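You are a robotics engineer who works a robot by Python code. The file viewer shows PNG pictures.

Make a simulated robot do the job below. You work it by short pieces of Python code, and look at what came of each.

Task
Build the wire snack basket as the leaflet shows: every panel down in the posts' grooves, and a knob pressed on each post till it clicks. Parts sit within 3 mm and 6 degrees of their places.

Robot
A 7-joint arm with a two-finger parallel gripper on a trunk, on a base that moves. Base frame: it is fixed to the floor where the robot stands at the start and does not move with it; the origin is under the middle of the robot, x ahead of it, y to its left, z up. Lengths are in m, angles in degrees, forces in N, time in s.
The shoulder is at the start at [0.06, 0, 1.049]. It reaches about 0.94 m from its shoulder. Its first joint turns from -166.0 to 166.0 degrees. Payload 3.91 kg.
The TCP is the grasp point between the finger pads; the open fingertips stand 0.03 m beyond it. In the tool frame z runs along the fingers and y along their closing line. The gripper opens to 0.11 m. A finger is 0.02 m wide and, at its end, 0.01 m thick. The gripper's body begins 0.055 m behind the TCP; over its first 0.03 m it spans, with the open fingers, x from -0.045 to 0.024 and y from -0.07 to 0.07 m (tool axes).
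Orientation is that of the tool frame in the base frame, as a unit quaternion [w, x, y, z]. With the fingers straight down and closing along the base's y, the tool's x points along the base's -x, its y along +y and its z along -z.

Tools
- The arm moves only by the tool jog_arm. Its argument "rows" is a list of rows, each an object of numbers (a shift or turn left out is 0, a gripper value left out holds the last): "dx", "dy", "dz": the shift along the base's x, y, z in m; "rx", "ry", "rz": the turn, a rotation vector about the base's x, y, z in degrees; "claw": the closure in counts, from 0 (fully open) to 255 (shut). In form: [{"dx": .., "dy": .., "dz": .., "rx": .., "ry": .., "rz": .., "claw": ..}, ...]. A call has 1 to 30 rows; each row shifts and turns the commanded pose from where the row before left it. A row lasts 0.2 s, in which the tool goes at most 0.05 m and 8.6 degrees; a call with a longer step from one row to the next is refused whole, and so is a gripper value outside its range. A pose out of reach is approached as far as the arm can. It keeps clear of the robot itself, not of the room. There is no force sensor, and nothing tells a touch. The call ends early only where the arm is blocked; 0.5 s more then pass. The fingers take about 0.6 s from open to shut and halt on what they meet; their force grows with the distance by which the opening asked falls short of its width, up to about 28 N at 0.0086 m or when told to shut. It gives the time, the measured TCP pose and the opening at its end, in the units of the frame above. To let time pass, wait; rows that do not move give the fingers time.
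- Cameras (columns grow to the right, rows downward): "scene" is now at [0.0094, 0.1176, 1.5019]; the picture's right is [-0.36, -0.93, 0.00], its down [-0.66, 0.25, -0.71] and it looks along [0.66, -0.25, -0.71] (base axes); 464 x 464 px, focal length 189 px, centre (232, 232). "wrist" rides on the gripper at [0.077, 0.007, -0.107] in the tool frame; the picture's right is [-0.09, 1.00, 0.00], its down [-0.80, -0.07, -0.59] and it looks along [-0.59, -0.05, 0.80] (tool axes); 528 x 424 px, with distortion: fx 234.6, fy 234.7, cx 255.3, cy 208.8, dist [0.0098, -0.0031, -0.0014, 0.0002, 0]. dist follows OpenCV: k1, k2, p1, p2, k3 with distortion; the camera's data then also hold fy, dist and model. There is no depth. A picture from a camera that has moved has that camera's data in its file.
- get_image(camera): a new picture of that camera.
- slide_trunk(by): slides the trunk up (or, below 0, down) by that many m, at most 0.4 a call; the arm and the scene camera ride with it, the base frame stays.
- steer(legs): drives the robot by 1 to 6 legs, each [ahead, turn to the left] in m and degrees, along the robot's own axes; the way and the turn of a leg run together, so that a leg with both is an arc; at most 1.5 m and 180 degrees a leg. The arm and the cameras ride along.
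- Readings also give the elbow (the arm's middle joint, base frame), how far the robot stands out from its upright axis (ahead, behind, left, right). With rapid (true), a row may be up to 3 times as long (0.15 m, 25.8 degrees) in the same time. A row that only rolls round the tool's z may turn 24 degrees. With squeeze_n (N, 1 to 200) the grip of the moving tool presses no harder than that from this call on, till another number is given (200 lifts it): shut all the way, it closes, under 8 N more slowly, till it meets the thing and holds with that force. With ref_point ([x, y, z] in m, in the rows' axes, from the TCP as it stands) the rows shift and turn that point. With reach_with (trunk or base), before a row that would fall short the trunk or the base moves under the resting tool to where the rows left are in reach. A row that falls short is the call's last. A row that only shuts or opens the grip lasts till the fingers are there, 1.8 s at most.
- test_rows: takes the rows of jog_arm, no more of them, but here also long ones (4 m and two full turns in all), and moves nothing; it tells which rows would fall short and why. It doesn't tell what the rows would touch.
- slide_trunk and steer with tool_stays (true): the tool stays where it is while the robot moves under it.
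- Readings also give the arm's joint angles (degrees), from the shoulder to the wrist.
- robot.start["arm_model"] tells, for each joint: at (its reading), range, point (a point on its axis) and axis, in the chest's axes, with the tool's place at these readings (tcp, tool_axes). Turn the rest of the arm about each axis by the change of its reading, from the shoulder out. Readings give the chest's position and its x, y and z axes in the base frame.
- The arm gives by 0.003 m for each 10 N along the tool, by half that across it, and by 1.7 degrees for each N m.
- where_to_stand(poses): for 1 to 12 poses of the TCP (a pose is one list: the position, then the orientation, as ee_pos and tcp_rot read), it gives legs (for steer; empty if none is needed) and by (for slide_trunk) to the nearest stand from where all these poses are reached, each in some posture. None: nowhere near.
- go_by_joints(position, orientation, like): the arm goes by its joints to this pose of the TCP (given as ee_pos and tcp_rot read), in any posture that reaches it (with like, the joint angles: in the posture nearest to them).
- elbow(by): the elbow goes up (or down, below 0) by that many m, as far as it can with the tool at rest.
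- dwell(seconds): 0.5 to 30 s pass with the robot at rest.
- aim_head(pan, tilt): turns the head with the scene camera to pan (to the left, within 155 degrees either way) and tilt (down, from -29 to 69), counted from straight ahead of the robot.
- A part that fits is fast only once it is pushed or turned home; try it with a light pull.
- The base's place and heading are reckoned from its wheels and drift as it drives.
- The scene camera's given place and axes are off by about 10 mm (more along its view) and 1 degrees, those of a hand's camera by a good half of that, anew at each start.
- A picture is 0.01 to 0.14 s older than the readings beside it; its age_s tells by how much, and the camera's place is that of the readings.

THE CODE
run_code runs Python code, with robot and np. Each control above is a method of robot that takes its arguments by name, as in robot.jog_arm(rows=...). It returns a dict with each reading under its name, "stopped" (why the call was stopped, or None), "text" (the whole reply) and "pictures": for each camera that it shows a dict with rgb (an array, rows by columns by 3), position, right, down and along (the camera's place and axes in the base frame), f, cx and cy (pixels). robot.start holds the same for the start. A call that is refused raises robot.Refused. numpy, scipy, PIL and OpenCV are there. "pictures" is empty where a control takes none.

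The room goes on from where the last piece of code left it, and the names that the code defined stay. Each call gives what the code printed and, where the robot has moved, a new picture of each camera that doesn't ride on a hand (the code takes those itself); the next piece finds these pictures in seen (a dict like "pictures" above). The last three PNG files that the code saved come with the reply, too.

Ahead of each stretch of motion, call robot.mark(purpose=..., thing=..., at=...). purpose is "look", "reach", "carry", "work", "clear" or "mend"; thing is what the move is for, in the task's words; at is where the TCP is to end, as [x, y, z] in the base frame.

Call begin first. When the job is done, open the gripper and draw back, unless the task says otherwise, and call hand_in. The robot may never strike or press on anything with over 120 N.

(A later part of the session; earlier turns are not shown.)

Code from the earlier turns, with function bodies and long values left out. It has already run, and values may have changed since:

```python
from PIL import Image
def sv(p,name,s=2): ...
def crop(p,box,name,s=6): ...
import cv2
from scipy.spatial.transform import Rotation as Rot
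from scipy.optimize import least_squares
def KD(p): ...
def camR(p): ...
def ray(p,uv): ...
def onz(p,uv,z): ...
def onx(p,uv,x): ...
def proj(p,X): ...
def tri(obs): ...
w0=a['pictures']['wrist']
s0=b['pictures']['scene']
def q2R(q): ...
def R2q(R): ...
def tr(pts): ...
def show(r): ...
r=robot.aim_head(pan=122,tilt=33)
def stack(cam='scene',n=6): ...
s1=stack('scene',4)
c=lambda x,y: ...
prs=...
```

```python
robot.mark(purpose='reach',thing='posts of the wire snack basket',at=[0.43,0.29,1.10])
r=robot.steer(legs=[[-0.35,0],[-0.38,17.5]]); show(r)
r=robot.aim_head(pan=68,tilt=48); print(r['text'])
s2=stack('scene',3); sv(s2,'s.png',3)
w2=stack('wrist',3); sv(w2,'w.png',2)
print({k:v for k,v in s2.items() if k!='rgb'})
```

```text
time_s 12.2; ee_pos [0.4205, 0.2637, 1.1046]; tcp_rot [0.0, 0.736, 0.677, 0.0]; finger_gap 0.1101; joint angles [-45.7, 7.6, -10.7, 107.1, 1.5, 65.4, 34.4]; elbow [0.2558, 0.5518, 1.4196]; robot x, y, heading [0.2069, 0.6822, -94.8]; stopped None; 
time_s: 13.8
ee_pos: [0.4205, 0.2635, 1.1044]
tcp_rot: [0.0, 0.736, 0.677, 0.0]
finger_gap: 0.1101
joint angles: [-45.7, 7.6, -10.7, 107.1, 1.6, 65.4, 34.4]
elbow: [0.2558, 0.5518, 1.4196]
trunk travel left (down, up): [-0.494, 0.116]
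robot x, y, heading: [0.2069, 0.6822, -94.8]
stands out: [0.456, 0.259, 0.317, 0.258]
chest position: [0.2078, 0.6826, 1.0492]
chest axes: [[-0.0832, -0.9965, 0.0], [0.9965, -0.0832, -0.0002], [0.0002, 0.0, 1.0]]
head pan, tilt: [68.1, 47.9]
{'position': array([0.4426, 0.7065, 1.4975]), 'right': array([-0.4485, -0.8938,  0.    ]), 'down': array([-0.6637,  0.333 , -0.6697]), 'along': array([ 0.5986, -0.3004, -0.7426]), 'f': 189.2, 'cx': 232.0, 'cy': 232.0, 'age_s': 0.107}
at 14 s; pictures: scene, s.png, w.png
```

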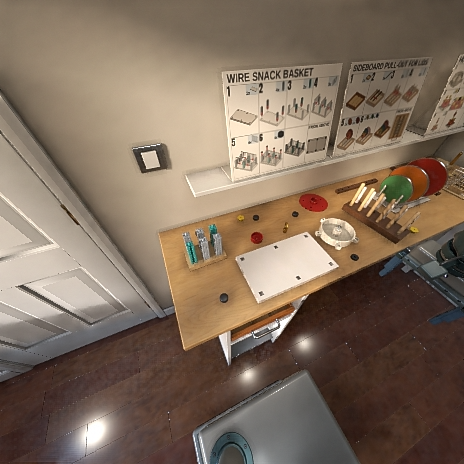

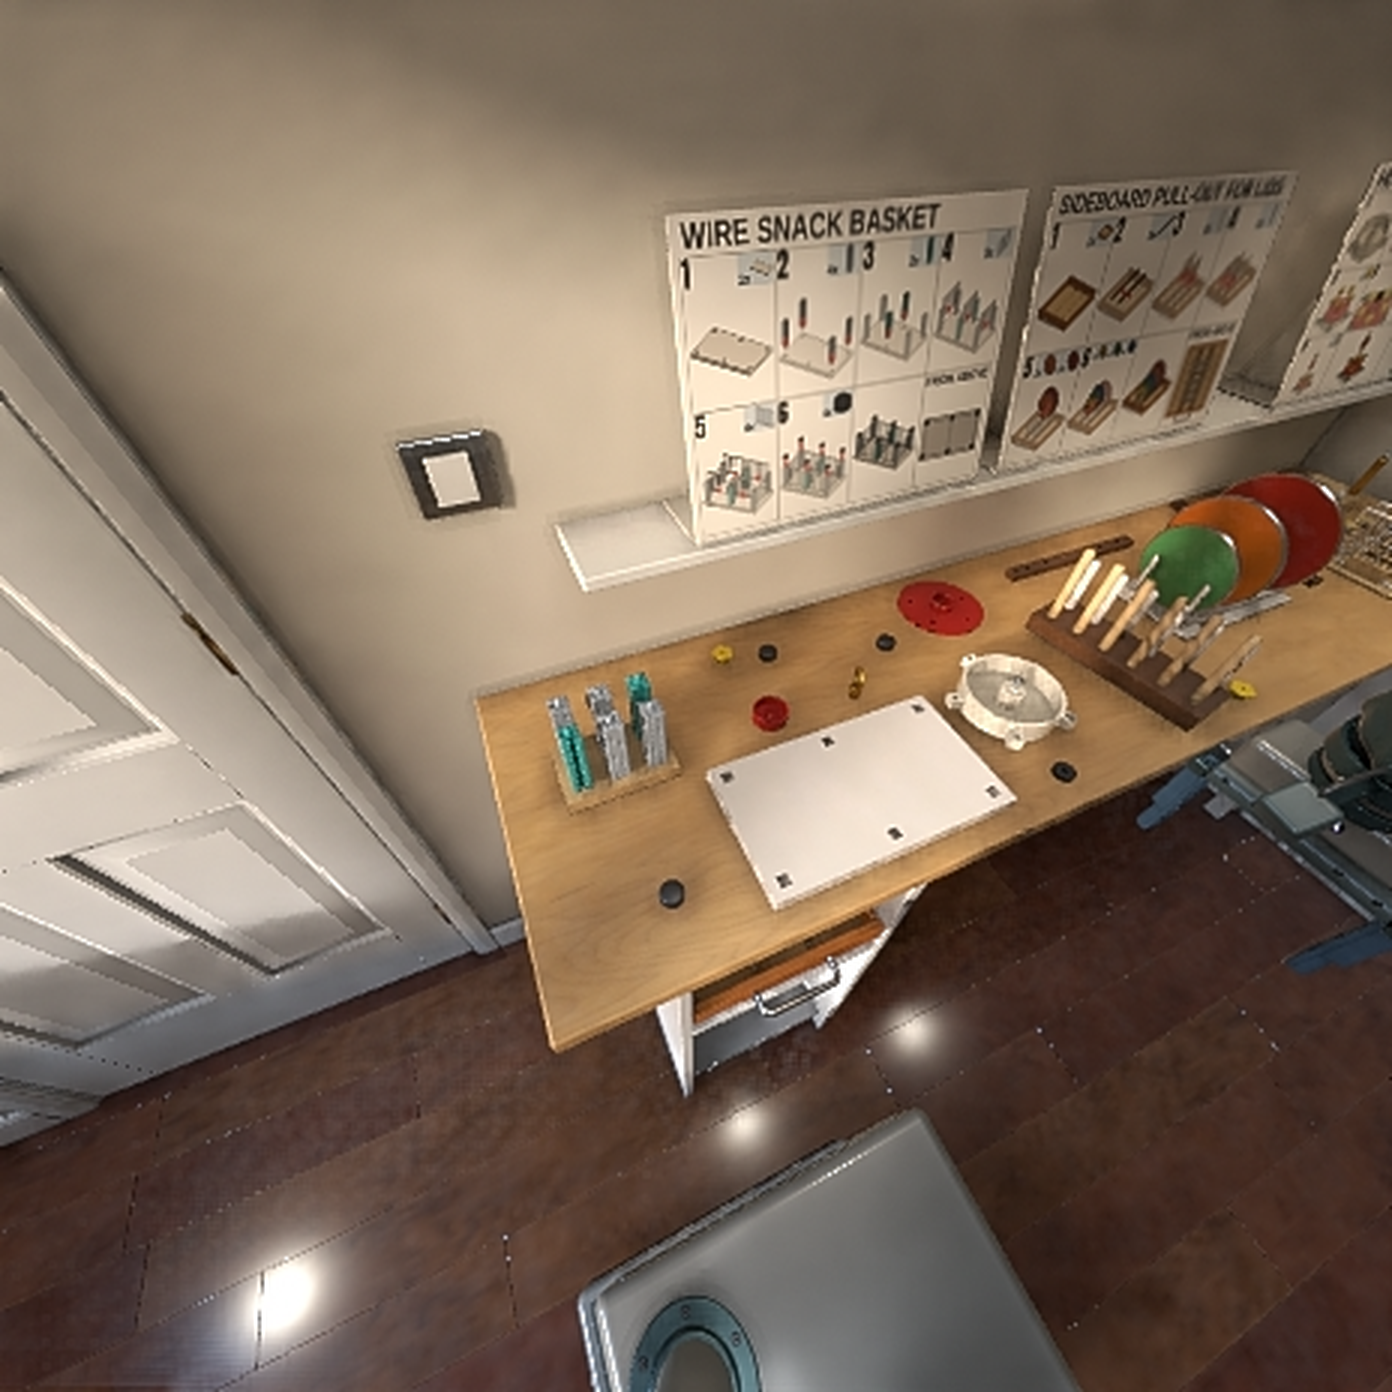

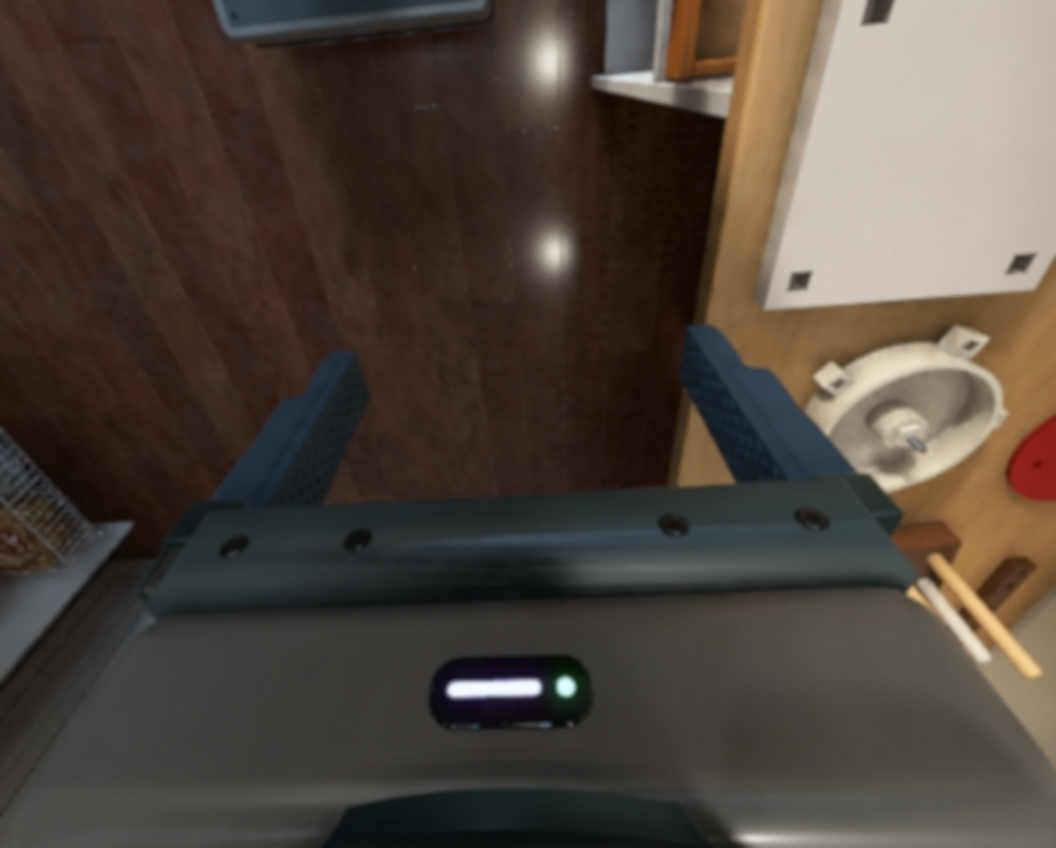

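```python
c2=lambda x,y:(x/2-.25,y/2-.25)
print(tri([(s2,c(992,791)),(w2,c2(799,280))]),tri([(s2,c(917,708)),(w2,c2(1021,263))]),tri([(s2,c(895,833)),(w2,c2(878,10))]))
prs=dict(hNR=(c(992,791),c(602,981)),hNM=(c(895,833),c(487,953)),hNL=(c(783,880),c(382,928)),hFR=(c(917,708),c(642,879)),hFL=(c(726,777),c(452,841)),knobL=(c(671,893),c(330,890)),corner=(c(555,1047),c(179,931)),back=(c(474,695),c(415,719)),leafTL=(c(666,215),c(486,431)),leafTR=(c(1028,189),c(805,442)),leafBL=(c(696,545),c(499,655)),shelf=(c(585,587),c(415,648)),cab=(c(688,1097),c(443,1190)),gL=(c(568,731),c(358,742)),gR=(c(638,679),c(436,735)))
for k,(u,v) in prs.items(): print(k,tri([(s2,u),(s1,v)]))
crop(s2,(215,55,350,190),'c1.png',10)
crop(s2,(170,215,250,280),'c2.png',16)
```

```text
(array([0.6359, 0.1666, 0.8457]), [0.0023, 0.0023]) (array([0.7983, 0.1535, 0.8461]), [0.0008, 0.0008]) (array([0.6426, 0.3294, 0.8567]), [0.0009, 0.0009])
hNR (array([0.6153, 0.212 , 0.8985]), [0.0066, 0.0066])
hNM (array([0.6223, 0.3576, 0.9003]), [0.0074, 0.0074])
hNL (array([0.6315, 0.504 , 0.8982]), [0.0088, 0.0088])
hFR (array([0.7606, 0.2053, 0.9012]), [0.0063, 0.0063])
hFL (array([0.7773, 0.496 , 0.9002]), [0.0082, 0.0082])
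knobL (array([0.6766, 0.6185, 0.8883]), [0.0094, 0.0094])
corner (array([0.5951, 0.7781, 0.8714]), [0.0108, 0.0108])
back (array([1.0627, 0.7479, 0.8913]), [0.0113, 0.0113])
leafTL (array([1.002 , 0.4545, 1.414 ]), [0.0015, 0.0015])
leafTR (array([0.9899, 0.0482, 1.4132]), [0.0002, 0.0002])
leafBL (array([0.9357, 0.4587, 1.1294]), [0.0087, 0.0087])
shelf (array([0.9308, 0.5935, 1.1252]), [0.0045, 0.0045])
cab (array([ 0.6054,  0.6447, -0.0015]), [0.0076, 0.0076])
gL (array([0.8419, 0.6603, 1.0108]), [0.009, 0.009])
gR (array([0.8849, 0.5609, 1.006 ]), [0.0086, 0.0086])
at 14 s; pictures: c1.png, c2.png
```

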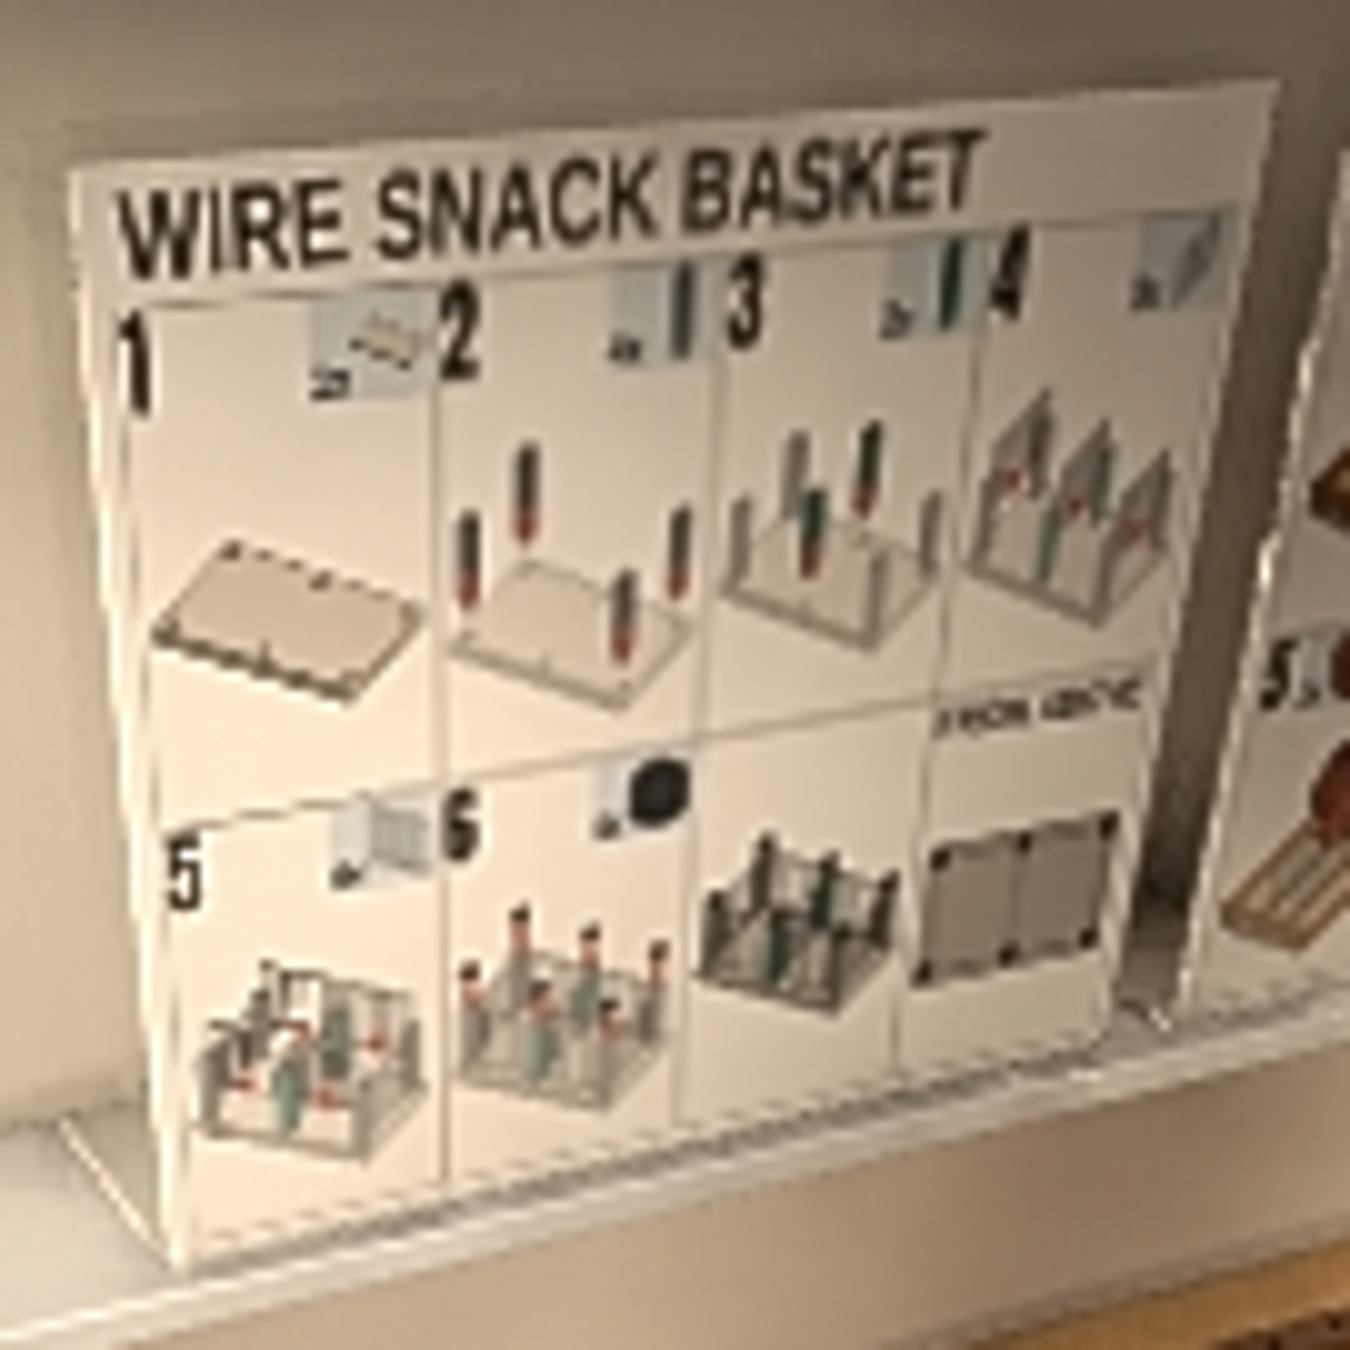

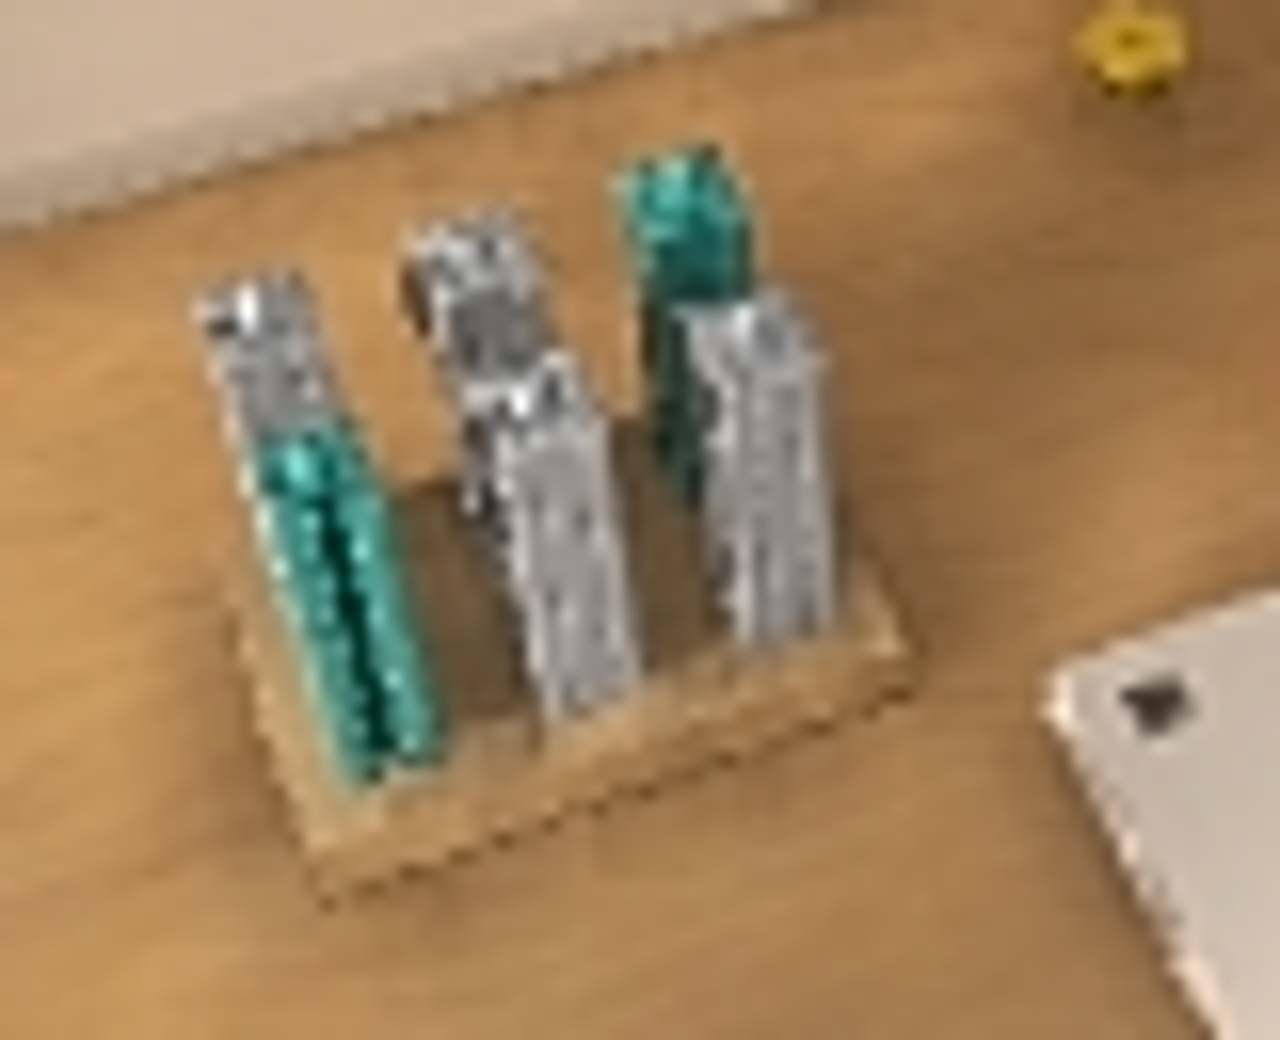

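```python
import pickle,time
from scipy.spatial.transform import Slerp
RD=np.diag([-1.,1,-1])
def Rz(a): return Rot.from_euler('z',a,degrees=True).as_matrix()
def Rx(a): return Rot.from_euler('x',a,degrees=True).as_matrix()
def Ry(a): return Rot.from_euler('y',a,degrees=True).as_matrix()
def Ryaw(psi): return Rz(psi)@RD
def yawof(R): return np.degrees(np.arctan2(-R[1,0],-R[0,0]))
CUR={}
def upd(r):
    if 'ee_pos' in r:
        CUR.update(p=np.array(r['ee_pos']),R=q2R(r['tcp_rot']),gap=r['finger_gap'],r=r)
    return r
def show(r=None):
    r=r or CUR['r']; R=q2R(r['tcp_rot'])
    print('t',r['time_s'],'p',r['ee_pos'],'yaw %.2f'%yawof(R),'toolz',R[:,2].round(4),'gap',r['finger_gap'],'q',r['joint angles'],'base',r['robot x, y, heading'],'stopped',r['stopped'])
PICS=[]
def snap(cam='wrist',n=3,tag=''):
    rs=[robot.get_image(camera=cam) for i in range(n)]
    ps=[x['pictures'][cam] for x in rs]
    p=dict(ps[-1]); p['rgb']=np.mean([q['rgb'].astype(float) for q in ps],0).round().astype(np.uint8)
    p['cam']=cam;p['tag']=tag;p['tp']=CUR['p'].copy();p['tR']=CUR['R'].copy();p['base']=CUR['r']['robot x, y, heading'];p['gap']=CUR['gap'];p['q']=CUR['r']['joint angles'];p['id']=len(PICS)
    PICS.append(p); return p
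print(robot.get_image(camera='wrist').keys())
upd(r)
w2.update(cam='wrist',tp=CUR['p'].copy(),tR=CUR['R'].copy(),id=0,gap=.11,base=r['robot x, y, heading']); PICS.append(w2)
s2.update(cam='scene',id=1,base=r['robot x, y, heading']); PICS.append(s2)
CMD=dict(p=CUR['p'].copy(),R=CUR['R'].copy())
def mkrows(wps,v=0.04,w=7.0,claw=None,start=None,ease=True,rnd=0.03):
    """rows along waypoints [(p,R)], corners rounded, speed eased"""
    p,R=start or (CMD['p'],CMD['R'])
    P=[np.array(p,float)]+[np.array(a,float) for a,_ in wps]; RR=[R]+[b for _,b in wps]
    T=[0.]
    for i in range(1,len(P)):
        T.append(T[-1]+max(np.linalg.norm(P[i]-P[i-1])/v,np.degrees(Rot.from_matrix(RR[i]@RR[i-1].T).magnitude())/w,1e-3))
    sl=Slerp(T,Rot.from_matrix(RR)); tot=T[-1]
    if ease and tot>2:
        n=int(np.ceil(tot+1)); st_=np.ones(n); st_[0]=st_[-1]=.5
    else:
        n=max(1,int(np.ceil(tot-1e-6))); st_=np.ones(n)
    ts=np.minimum(np.cumsum(st_)/st_.sum()*tot,tot); P=np.array(P)
    rows=[];pp=P[0];Rp=R
    for i,t in enumerate(ts):
        q=np.array([np.interp(t,T,P[:,k]) for k in range(3)]); Rq=sl(t).as_matrix()
        d=q-pp; rv=np.degrees(Rot.from_matrix(Rq@Rp.T).as_rotvec())
        row=dict(dx=d[0],dy=d[1],dz=d[2],rx=rv[0],ry=rv[1],rz=rv[2]); rows.append({k:float(x) for k,x in row.items()}); pp=q;Rp=Rq
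    if claw is not None: rows[0]['claw']=claw
    return rows
def run(rows,quiet=False,**kw):
    for i in range(0,len(rows),30):
        part=rows[i:i+30]
        r=upd(robot.jog_arm(rows=part,**kw))
        for w_ in part:
            CMD['p']=CMD['p']+np.array([w_.get('dx',0),w_.get('dy',0),w_.get('dz',0)])
            CMD['R']=Rot.from_rotvec(np.radians([w_.get('rx',0),w_.get('ry',0),w_.get('rz',0)])).as_matrix()@CMD['R']
        if r['stopped']: print('STOPPED',r['text']); break
    if not quiet:
        show(r); print('   meas-cmd mm',((CUR['p']-CMD['p'])*1000).round(1),'deg',np.degrees(Rot.from_matrix(CUR['R']@CMD['R'].T).as_rotvec()).round(2))
    return r
def go(wps,v=0.04,w=7.0,claw=None,**kw): return run(mkrows(wps,v,w,claw),**kw)
robot.mark(purpose='reach',thing='grey corner post',at=[0.81,0.60,1.08])
r=go([((0.62,0.41,1.08),Ryaw(-50))]); print(r['text']); print(r['pictures'].keys())
w3=snap(); sv(w3,'w.png')
```

```text
dict_keys(['stopped', 'text', 'taken', 'pictures'])
t 16.1 p [0.6192, 0.4099, 1.0802] yaw -49.90 toolz [-0.001   0.0027 -1.    ] gap 0.1101 q [-61.7, 15.6, 7.1, 100.7, -1.9, 64.0, 24.6] base [0.2069, 0.6822, -94.8] stopped None
   meas-cmd mm [-0.8 -0.1  0.2] deg [0.15 0.06 0.1 ]
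time_s: 16.1
ee_pos: [0.6192, 0.4099, 1.0802]
tcp_rot: [-0.001, 0.422, 0.907, 0.001]
finger_gap: 0.1101
joint angles: [-61.7, 15.6, 7.1, 100.7, -1.9, 64.0, 24.6]
elbow: [0.3218, 0.5492, 1.4048]
joints allow a turn about the tool's z of: [160.0, -250.0]
trunk travel left (down, up): [-0.494, 0.116]
robot x, y, heading: [0.2069, 0.6822, -94.8]
stands out: [0.295, 0.259, 0.491, 0.258]
chest position: [0.2079, 0.6825, 1.0492]
chest axes: [[-0.0831, -0.9965, -0.0001], [0.9965, -0.0831, -0.0002], [0.0002, -0.0001, 1.0]]
head pan, tilt: [68.1, 47.9]
dict_keys([])
at 16 s; pictures: scene, w.png
```

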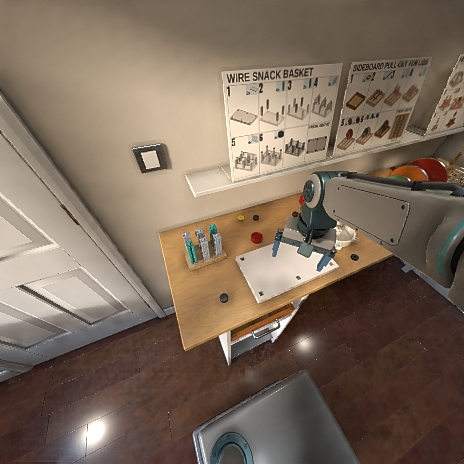

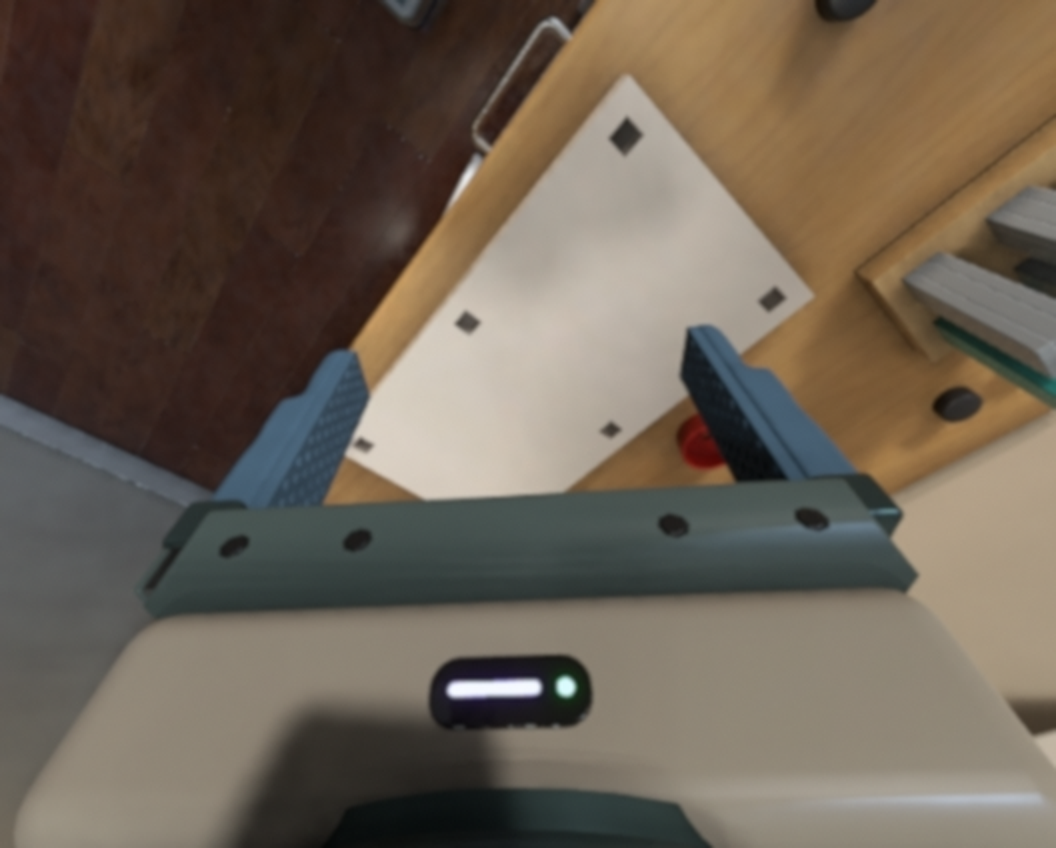

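```python
def holec(p,uv,rad=9):
    g=p['rgb'].astype(float).mean(2); x,y=uv
    for it in range(3):
        xi,yi=int(round(x)),int(round(y))
        x0,y0=max(0,xi-rad),max(0,yi-rad)
        sub=g[y0:yi+rad+1,x0:xi+rad+1]
        hi=np.percentile(sub,70); lo=sub.min()
        yy,xx=np.mgrid[y0:y0+sub.shape[0],x0:x0+sub.shape[1]]
        wgt=np.clip(((hi-sub)/(hi-lo)-0.25)/0.4,0,1)
        n,lab=cv2.connectedComponents((wgt>0).astype(np.uint8))
        k=np.unravel_index(np.argmax(wgt-0.02*np.hypot(xx-x,yy-y)),wgt.shape); wgt=wgt*(lab==lab[k])
        x=(wgt*xx).sum()/wgt.sum(); y=(wgt*yy).sum()/wgt.sum()
    return np.array([x,y])
OBS=[] # (pic id, name, uv)
def addh(p,d,s=2,rad=9):
    for k,u in d.items():
        uv=holec(p,((u[0]+.5)/s-.5,(u[1]+.5)/s-.5),rad); OBS.append((p['id'],k,uv))
addh(w2,dict(NR=(799,280),FR=(1021,263)))
addh(w3,dict(NL=(625,135),NM=(467,322),FL=(771,298),FM=(610,430)),rad=12)
addh(w3,dict(NR=(363,444)),rad=5)
addh(s2,dict(NR=(992,791),NM=(895,833),NL=(783,880),FR=(917,708),FM=(827,741),FL=(726,777)),s=3,rad=3)
for k in ('NR','NM','NL','FL','FM','FR'): print(k,tri([(PICS[i],uv) for i,n,uv in OBS if n==k]))
r=go([((0.725,0.535,1.08),Ryaw(-22))])
w4=snap(); sv(w4,'w.png')
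```

```text
NR (array([0.6249, 0.1779, 0.8635]), [0.002, 0.0057, 0.0068])
NM (array([0.6319, 0.3445, 0.8865]), [0.0032, 0.0032])
NL (array([0.6508, 0.4872, 0.8591]), [0.0021, 0.0021])
FL (array([0.8181, 0.4728, 0.8443]), [0.0007, 0.0007])
FM (array([0.8277, 0.2906, 0.8069]), [0.0008, 0.0008])
FR (array([0.7976, 0.1538, 0.8468]), [0.0004, 0.0004])
t 17.9 p [0.725, 0.5348, 1.08] yaw -22.01 toolz [ 0.0012 -0.0043 -1.    ] gap 0.1101 q [-73.3, 24.9, 16.5, 87.7, -7.7, 68.3, 18.5] base [0.2069, 0.6822, -94.8] stopped None
   meas-cmd mm [ 0.  -0.2  0. ] deg [-0.25 -0.07 -0.01]
at 18 s; pictures: scene, w.png
```

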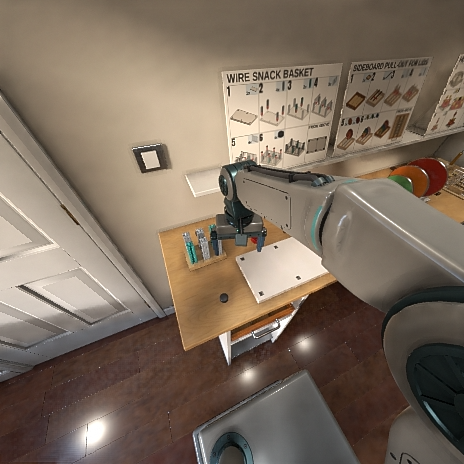

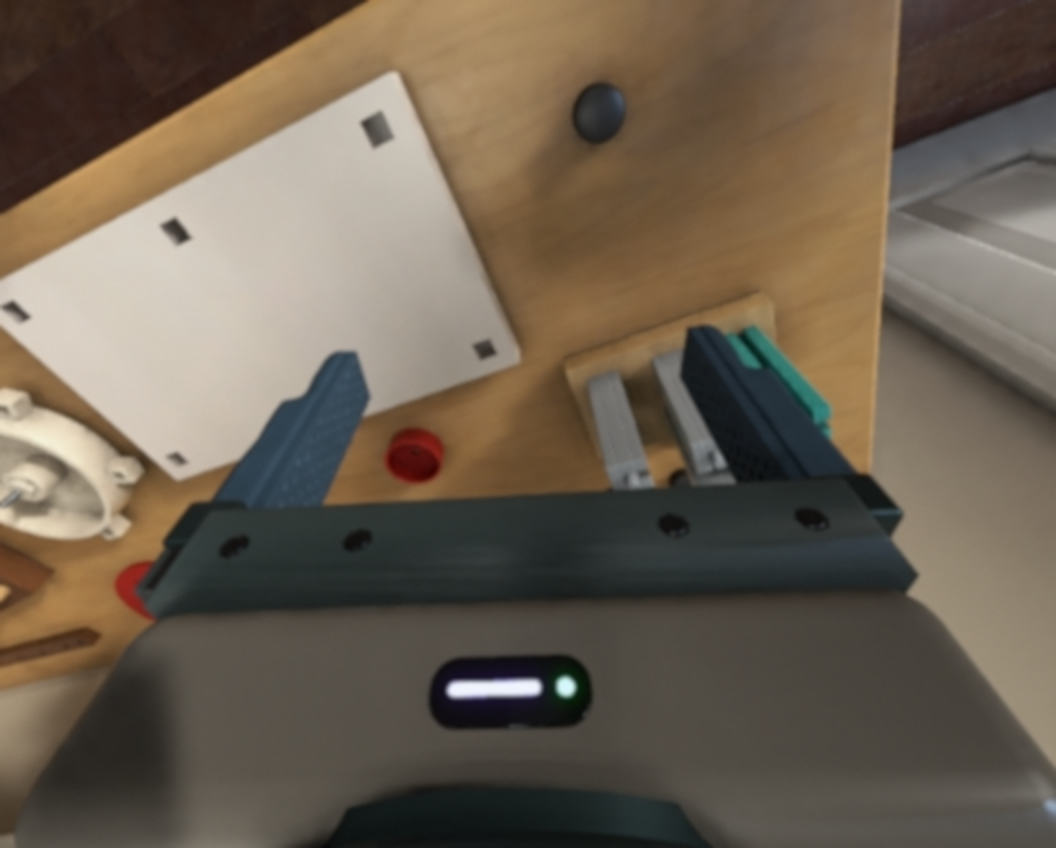

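```python
addh(w4,dict(NL=(376,129),NM=(176,231),FL=(484,349)),rad=12)
addh(w4,dict(NR=(16,311),FR=(177,459)),rad=7)
CAL=dict(wrist=np.zeros(6),scene=np.zeros(6))
def cal(p,x=None):
    x=CAL[p['cam']] if x is None else x
    R=camR(p); q=dict(p); R2=R@Rot.from_rotvec(x[3:]).as_matrix()
    q.update(position=np.array(p['position'])+R@x[:3],right=R2[:,0],down=R2[:,1],along=R2[:,2]); return q
HN=dict(NR=(-1,-1),NM=(-1,0),NL=(-1,1),FR=(1,-1),FM=(1,0),FL=(1,1))
def holeP(pl,k):
    cx,cy,z,yaw,a_,b_=pl; i,j=HN[k]
    return np.array([cx,cy,z])+Rz(yaw)@np.array([i*a_/2,j*b_,0])
def res(x):
    out=[]
    for i,n,uv in OBS:
        p=PICS[i]; q=cal(p,x[6:12] if p['cam']=='wrist' else x[12:18])
        out+=list((proj(q,holeP(x[:6],n))[0]-uv)/0.4)
    out+=list(x[6:9]/0.005)+list(x[9:12]/0.008)+list(x[12:15]/0.01)+list(x[15:18]/0.015)
    return np.array(out)
x0=np.r_[0.72,0.33,0.86,-3,0.16,0.155,np.zeros(12)]
so=least_squares(res,x0,x_scale=0.01); print(so.x[:6],so.x[6:12],so.x[12:]); print((so.fun[:-12]*.4).round(2))
print(np.sqrt(np.diag(np.linalg.inv(so.jac.T@so.jac))))
CAL['wrist']=so.x[6:12];CAL['scene']=so.x[12:];PL=so.x[:6]
S2=cal(s2)
zt=PL[2]-0.015
print('corners',[onz(S2,c(*u),zt) for u in [(555,1047),(474,695),(1390,668)]])
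print('shelf',tri([(S2,c(585,587)),(cal(dict(s1,cam='scene')),c(415,648))]))
for z in (1.08,1.1,1.12,1.14): print(onz(S2,c(585,587),z),onz(S2,c(557,519),z))
print('post',tri([(cal(w4),c2(634,480)),(S2,(170+750/16-.5,215+320/16-.5))]),tri([(cal(w4),c2(712,455)),(S2,(170+520/16-.5,215+395/16-.5))]))
```

```text
[ 0.7056  0.3263  0.8706 -5.0547  0.1527  0.1521] [-0.0001  0.0009 -0.0014  0.0006 -0.008  -0.0079] [ 0.0045  0.0016  0.0061 -0.0009  0.0145  0.0178]
[ 0.12 -0.23  0.03  0.19 -0.06 -0.09 -0.09 -0.25 -0.25  0.22 -0.27  0.09  0.22 -0.01  0.01  0.04 -0.19  0.02 -0.03 -0.07  0.12  0.12 -0.   -0.12  0.15  0.03
  0.29 -0.18 -0.11  0.03  0.05 -0.04 -0.12  0.26  0.17  0.1 ]
[0.0032 0.0033 0.0058 0.3155 0.0015 0.0012 0.0015 0.0034 0.0042 0.0038 0.0039 0.0044 0.0057 0.0066 0.0053 0.0086 0.0081 0.0065]
corners [array([0.6106, 0.7691, 0.8556]), array([1.1117, 0.7294, 0.8556]), array([ 0.4902, -0.5611,  0.8556])]
shelf (array([0.9386, 0.5752, 1.12  ]), [0.0022, 0.0022])
[0.9879 0.5627 1.08  ] [1.1484 0.5432 1.08  ]
[0.9614 0.5694 1.1   ] [1.1142 0.5508 1.1   ]
[0.935  0.5761 1.12  ] [1.0799 0.5585 1.12  ]
[0.9085 0.5828 1.14  ] [1.0457 0.5662 1.14  ]
post (array([0.8616, 0.5431, 0.9843]), [0.001, 0.001]) (array([0.8851, 0.5912, 0.9614]), [0.0004, 0.0004])
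at 18 s; pictures: none, as the robot has not moved
```

```python
r=go([((0.855,0.575,1.045),Ryaw(-5))])
w5=snap(n=5); sv(w5,'w.png')
crop(w5,(170,110,370,260),'c1.png',7)
s5=snap('scene'); crop(s5,(150,130,290,290),'c2.png',7)
```

```text
t 19.5 p [0.855, 0.5757, 1.0448] yaw -5.04 toolz [-0.0002 -0.004  -1.    ] gap 0.1101 q [-83.0, 47.7, 17.0, 54.3, -12.8, 79.5, 7.2] base [0.2069, 0.6822, -94.8] stopped None
   meas-cmd mm [ 0.   0.7 -0.2] deg [-0.23  0.01 -0.04]
at 19 s; pictures: scene, w.png, c1.png, c2.png
```

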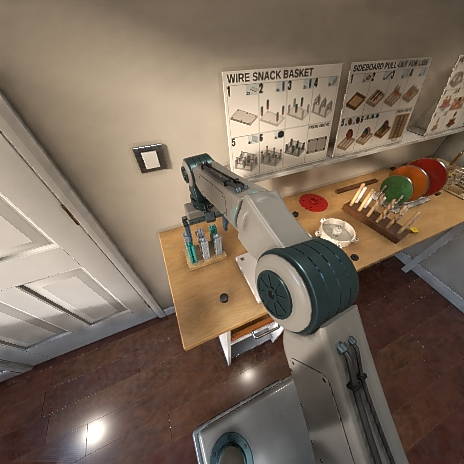

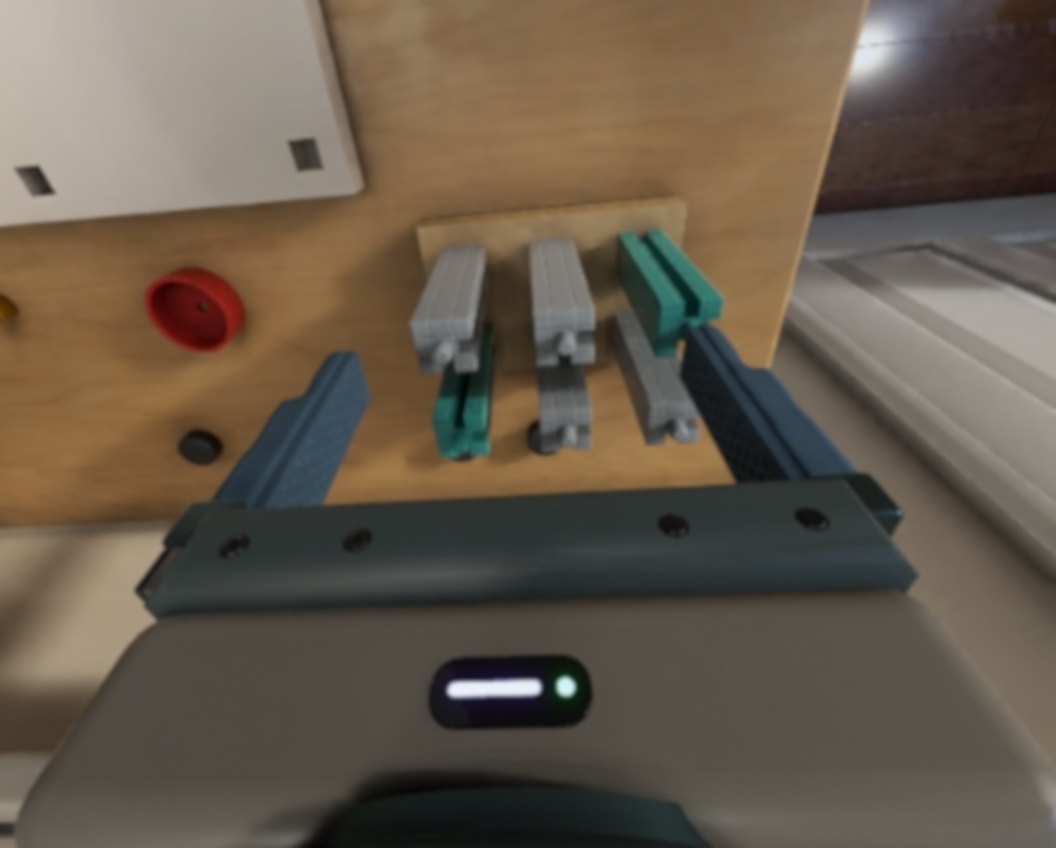

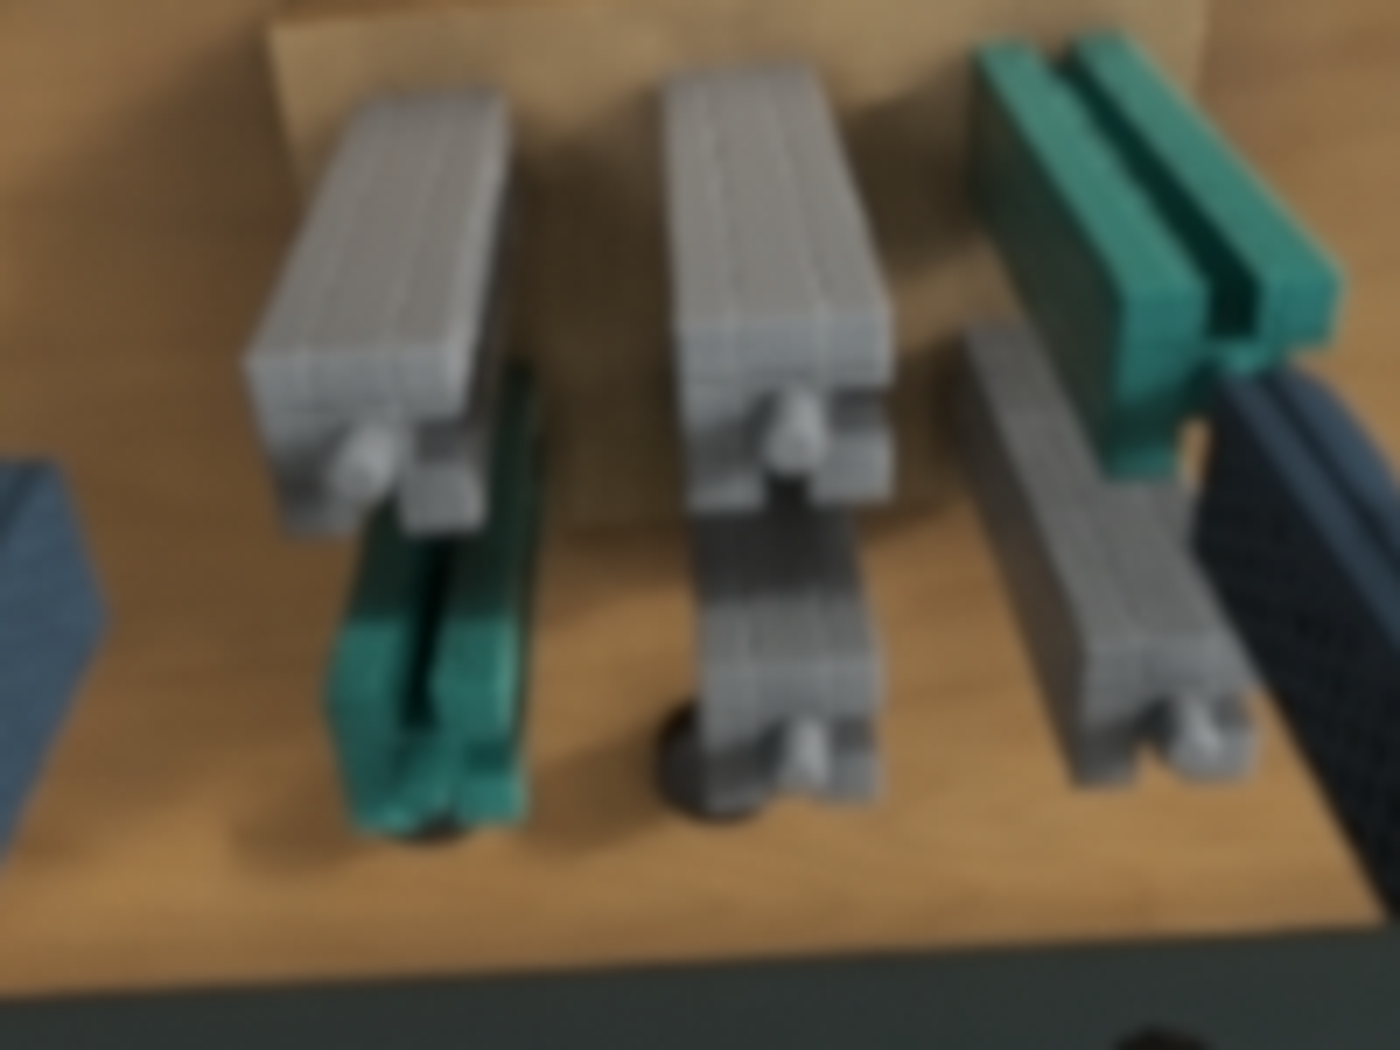

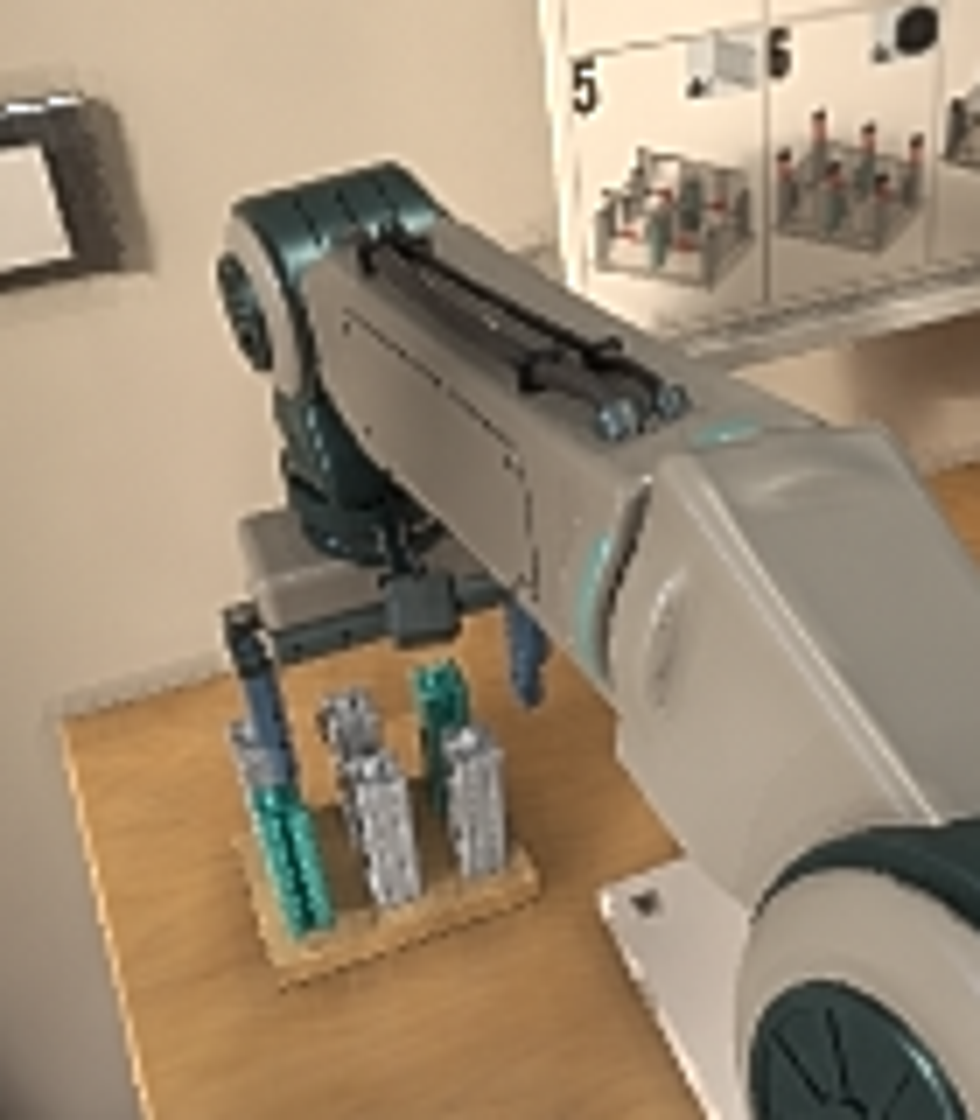

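```python
from PIL import ImageDraw
# nominal mount from the pictures
Ms=[(p['tR'].T@(np.array(p['position'])-p['tp']),p['tR'].T@camR(p)) for p in (w2,w3,w4,w5)]
for m in Ms: print(m[0],np.degrees(Rot.from_matrix(m[1]).as_rotvec()))
MP=np.mean([m[0] for m in Ms],0); MR=Rot.from_matrix([m[1] for m in Ms]).mean().as_matrix()
def toolpose(p):
    R=camR(p)@MR.T; return np.array(p['position'])-R@MP,R
def overlay(p,segs,box,name,s=6,pts=None,col=(255,0,0)):
    im=Image.fromarray(p['rgb']).crop(box); im=im.resize((im.width*s,im.height*s),Image.BICUBIC); d=ImageDraw.Draw(im)
    f=lambda uv:((uv[0]-box[0]+.5)*s,(uv[1]-box[1]+.5)*s)
    for A,B in segs:
        uv=proj(p,np.linspace(A,B,6)); d.line([f(u) for u in uv],fill=col,width=1)
    if pts is not None:
        for u in pts:
            x,y=f(u); d.ellipse([x-1.5,y-1.5,x+1.5,y+1.5],fill=(255,255,0))
    im.save(name)
def fingersegs(p,gap=None):
    t,R=toolpose(p); g=(gap or p['gap'])/2; S=[]
    for sy in(-1,1):
        P=[(.01,sy*g,-.03),(.01,sy*g,.03),(-.01,sy*g,.03),(-.01,sy*g,-.03)]
        S+=[(P[i],P[i+1]) for i in range(3)]+[((.01,sy*g,.03),(.01,sy*(g+.01),.03))]
    return [(t+R@np.array(a_),t+R@np.array(b_)) for a_,b_ in S]
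overlay(cal(w5),fingersegs(w5),(100,140,440,270),'c1.png',4)
# s1 base offset from the holes, then shelf
s1['cam']='scene'
def shift(p,x,piv):
    q=dict(p);R=Rz(x[2]); q['position']=piv+R@(np.array(p['position'])-piv)+np.array([x[0],x[1],0])
    for k in('right','down','along'): q[k]=R@np.array(p[k])
    return q
h1={k:holec(s1,c(*u),3) for k,u in dict(NR=(602,981),NM=(487,953),NL=(382,928),FR=(642,879),FM=(543,859),FL=(452,841)).items()}
so=least_squares(lambda x:np.concatenate([proj(shift(cal(s1),x,np.zeros(3)),holeP(PL,k))[0]-u for k,u in h1.items()]),[0,0,0]);print(so.x,so.fun.round(2))
S1=shift(cal(s1),so.x,np.zeros(3))
crop(s1,(130,195,180,230),'c2.png',20);crop(s2,(178,160,238,202),'c3.png',20)
```

```text
[ 0.0766  0.0049 -0.1075] [-27.5328 -30.1616  91.4296]
[ 0.0773  0.0058 -0.106 ] [-27.6885 -30.0559  91.4663]
[ 0.0785  0.0059 -0.1052] [-27.7085 -30.1631  91.5771]
[ 0.0792  0.0063 -0.1067] [-27.7166 -30.1173  91.5738]
[-0.0157 -0.0201 -1.0062] [-0.28 -0.18 -0.09  0.1   0.14  0.14 -0.08 -0.2   0.2   0.11  0.19  0.19]
at 19 s; pictures: c1.png, c2.png, c3.png
```

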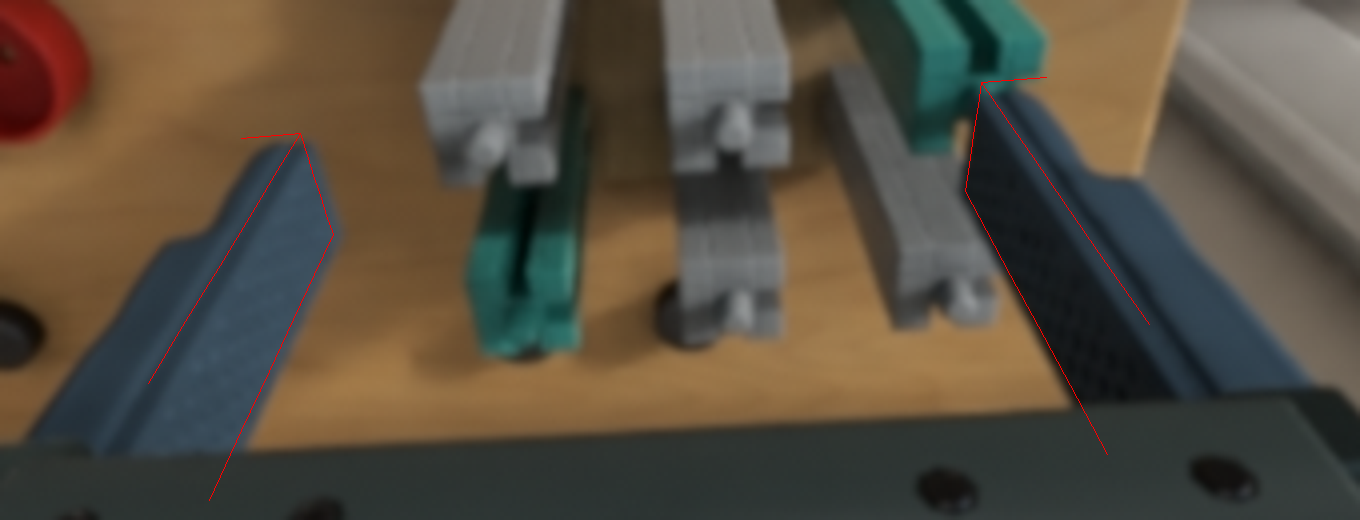

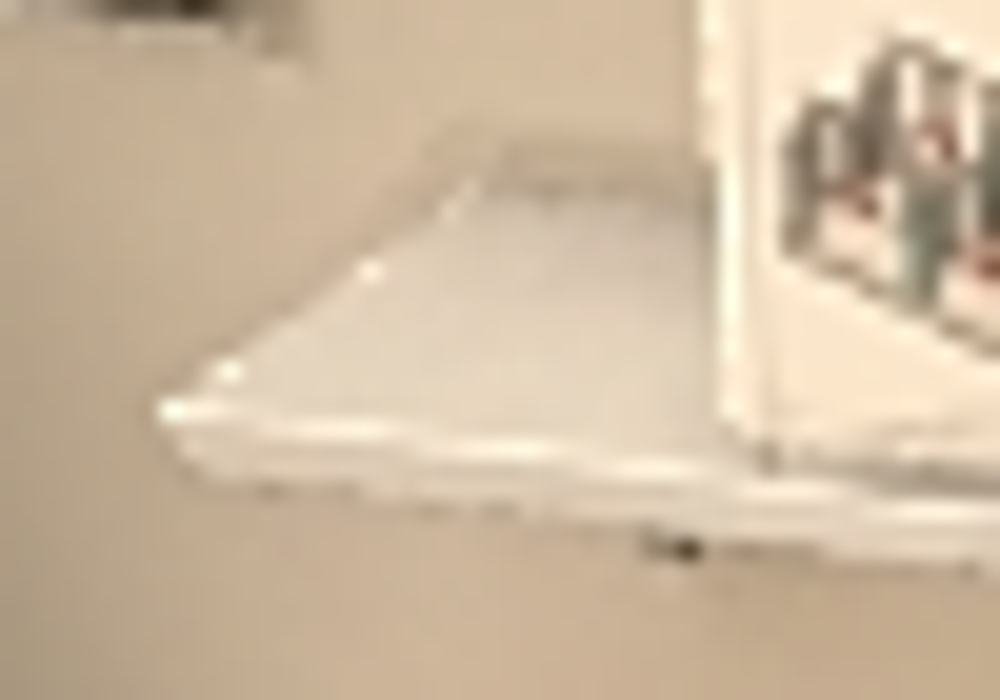

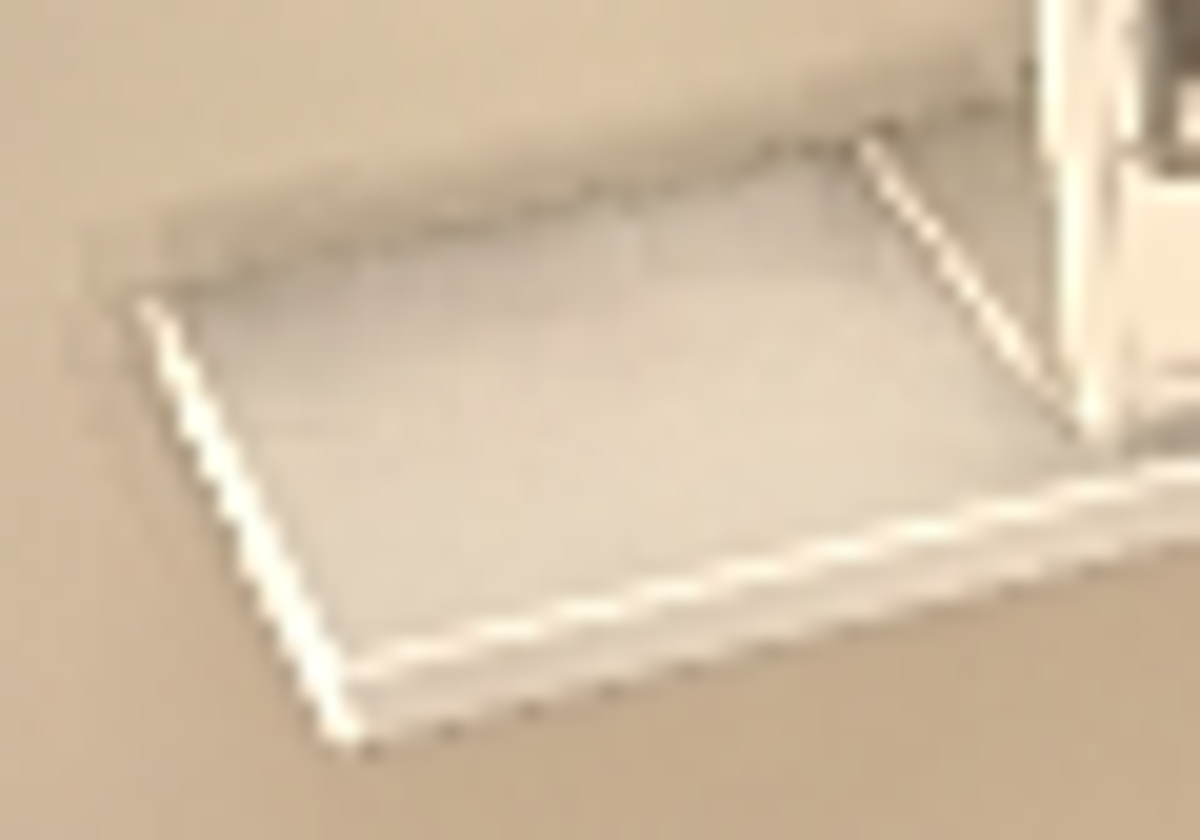

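```python
cc=lambda o,s:(lambda x,y:(o[0]+x/s-.5,o[1]+y/s-.5))
f1=cc((130,195),20);f2=cc((178,160),20)
print('shelf front top',tri([(S1,f1(160,405)),(S2,f2(325,690))]),'back',tri([(S1,f1(475,180)),(S2,f2(140,297))]),'front bottom',tri([(S1,f1(205,480)),(S2,f2(335,750))]))
print(robot.get_image(camera='wrist')['taken'])
addh(w5,dict(FL=(306,154),FM=(34,181)),rad=13)
crop(w4,(275,140,425,255),'c1.png',9)
crop(w3,(420,50,528,215),'c2.png',8)
```

```text
shelf front top (array([0.9706, 0.5694, 1.1025]), [0.0025, 0.0025]) back (array([1.1006, 0.5583, 1.1034]), [0.0012, 0.0012]) front bottom (array([0.9776, 0.5678, 1.0814]), [0.0, 0.0])
at 19 s; pictures: c1.png, c2.png
```

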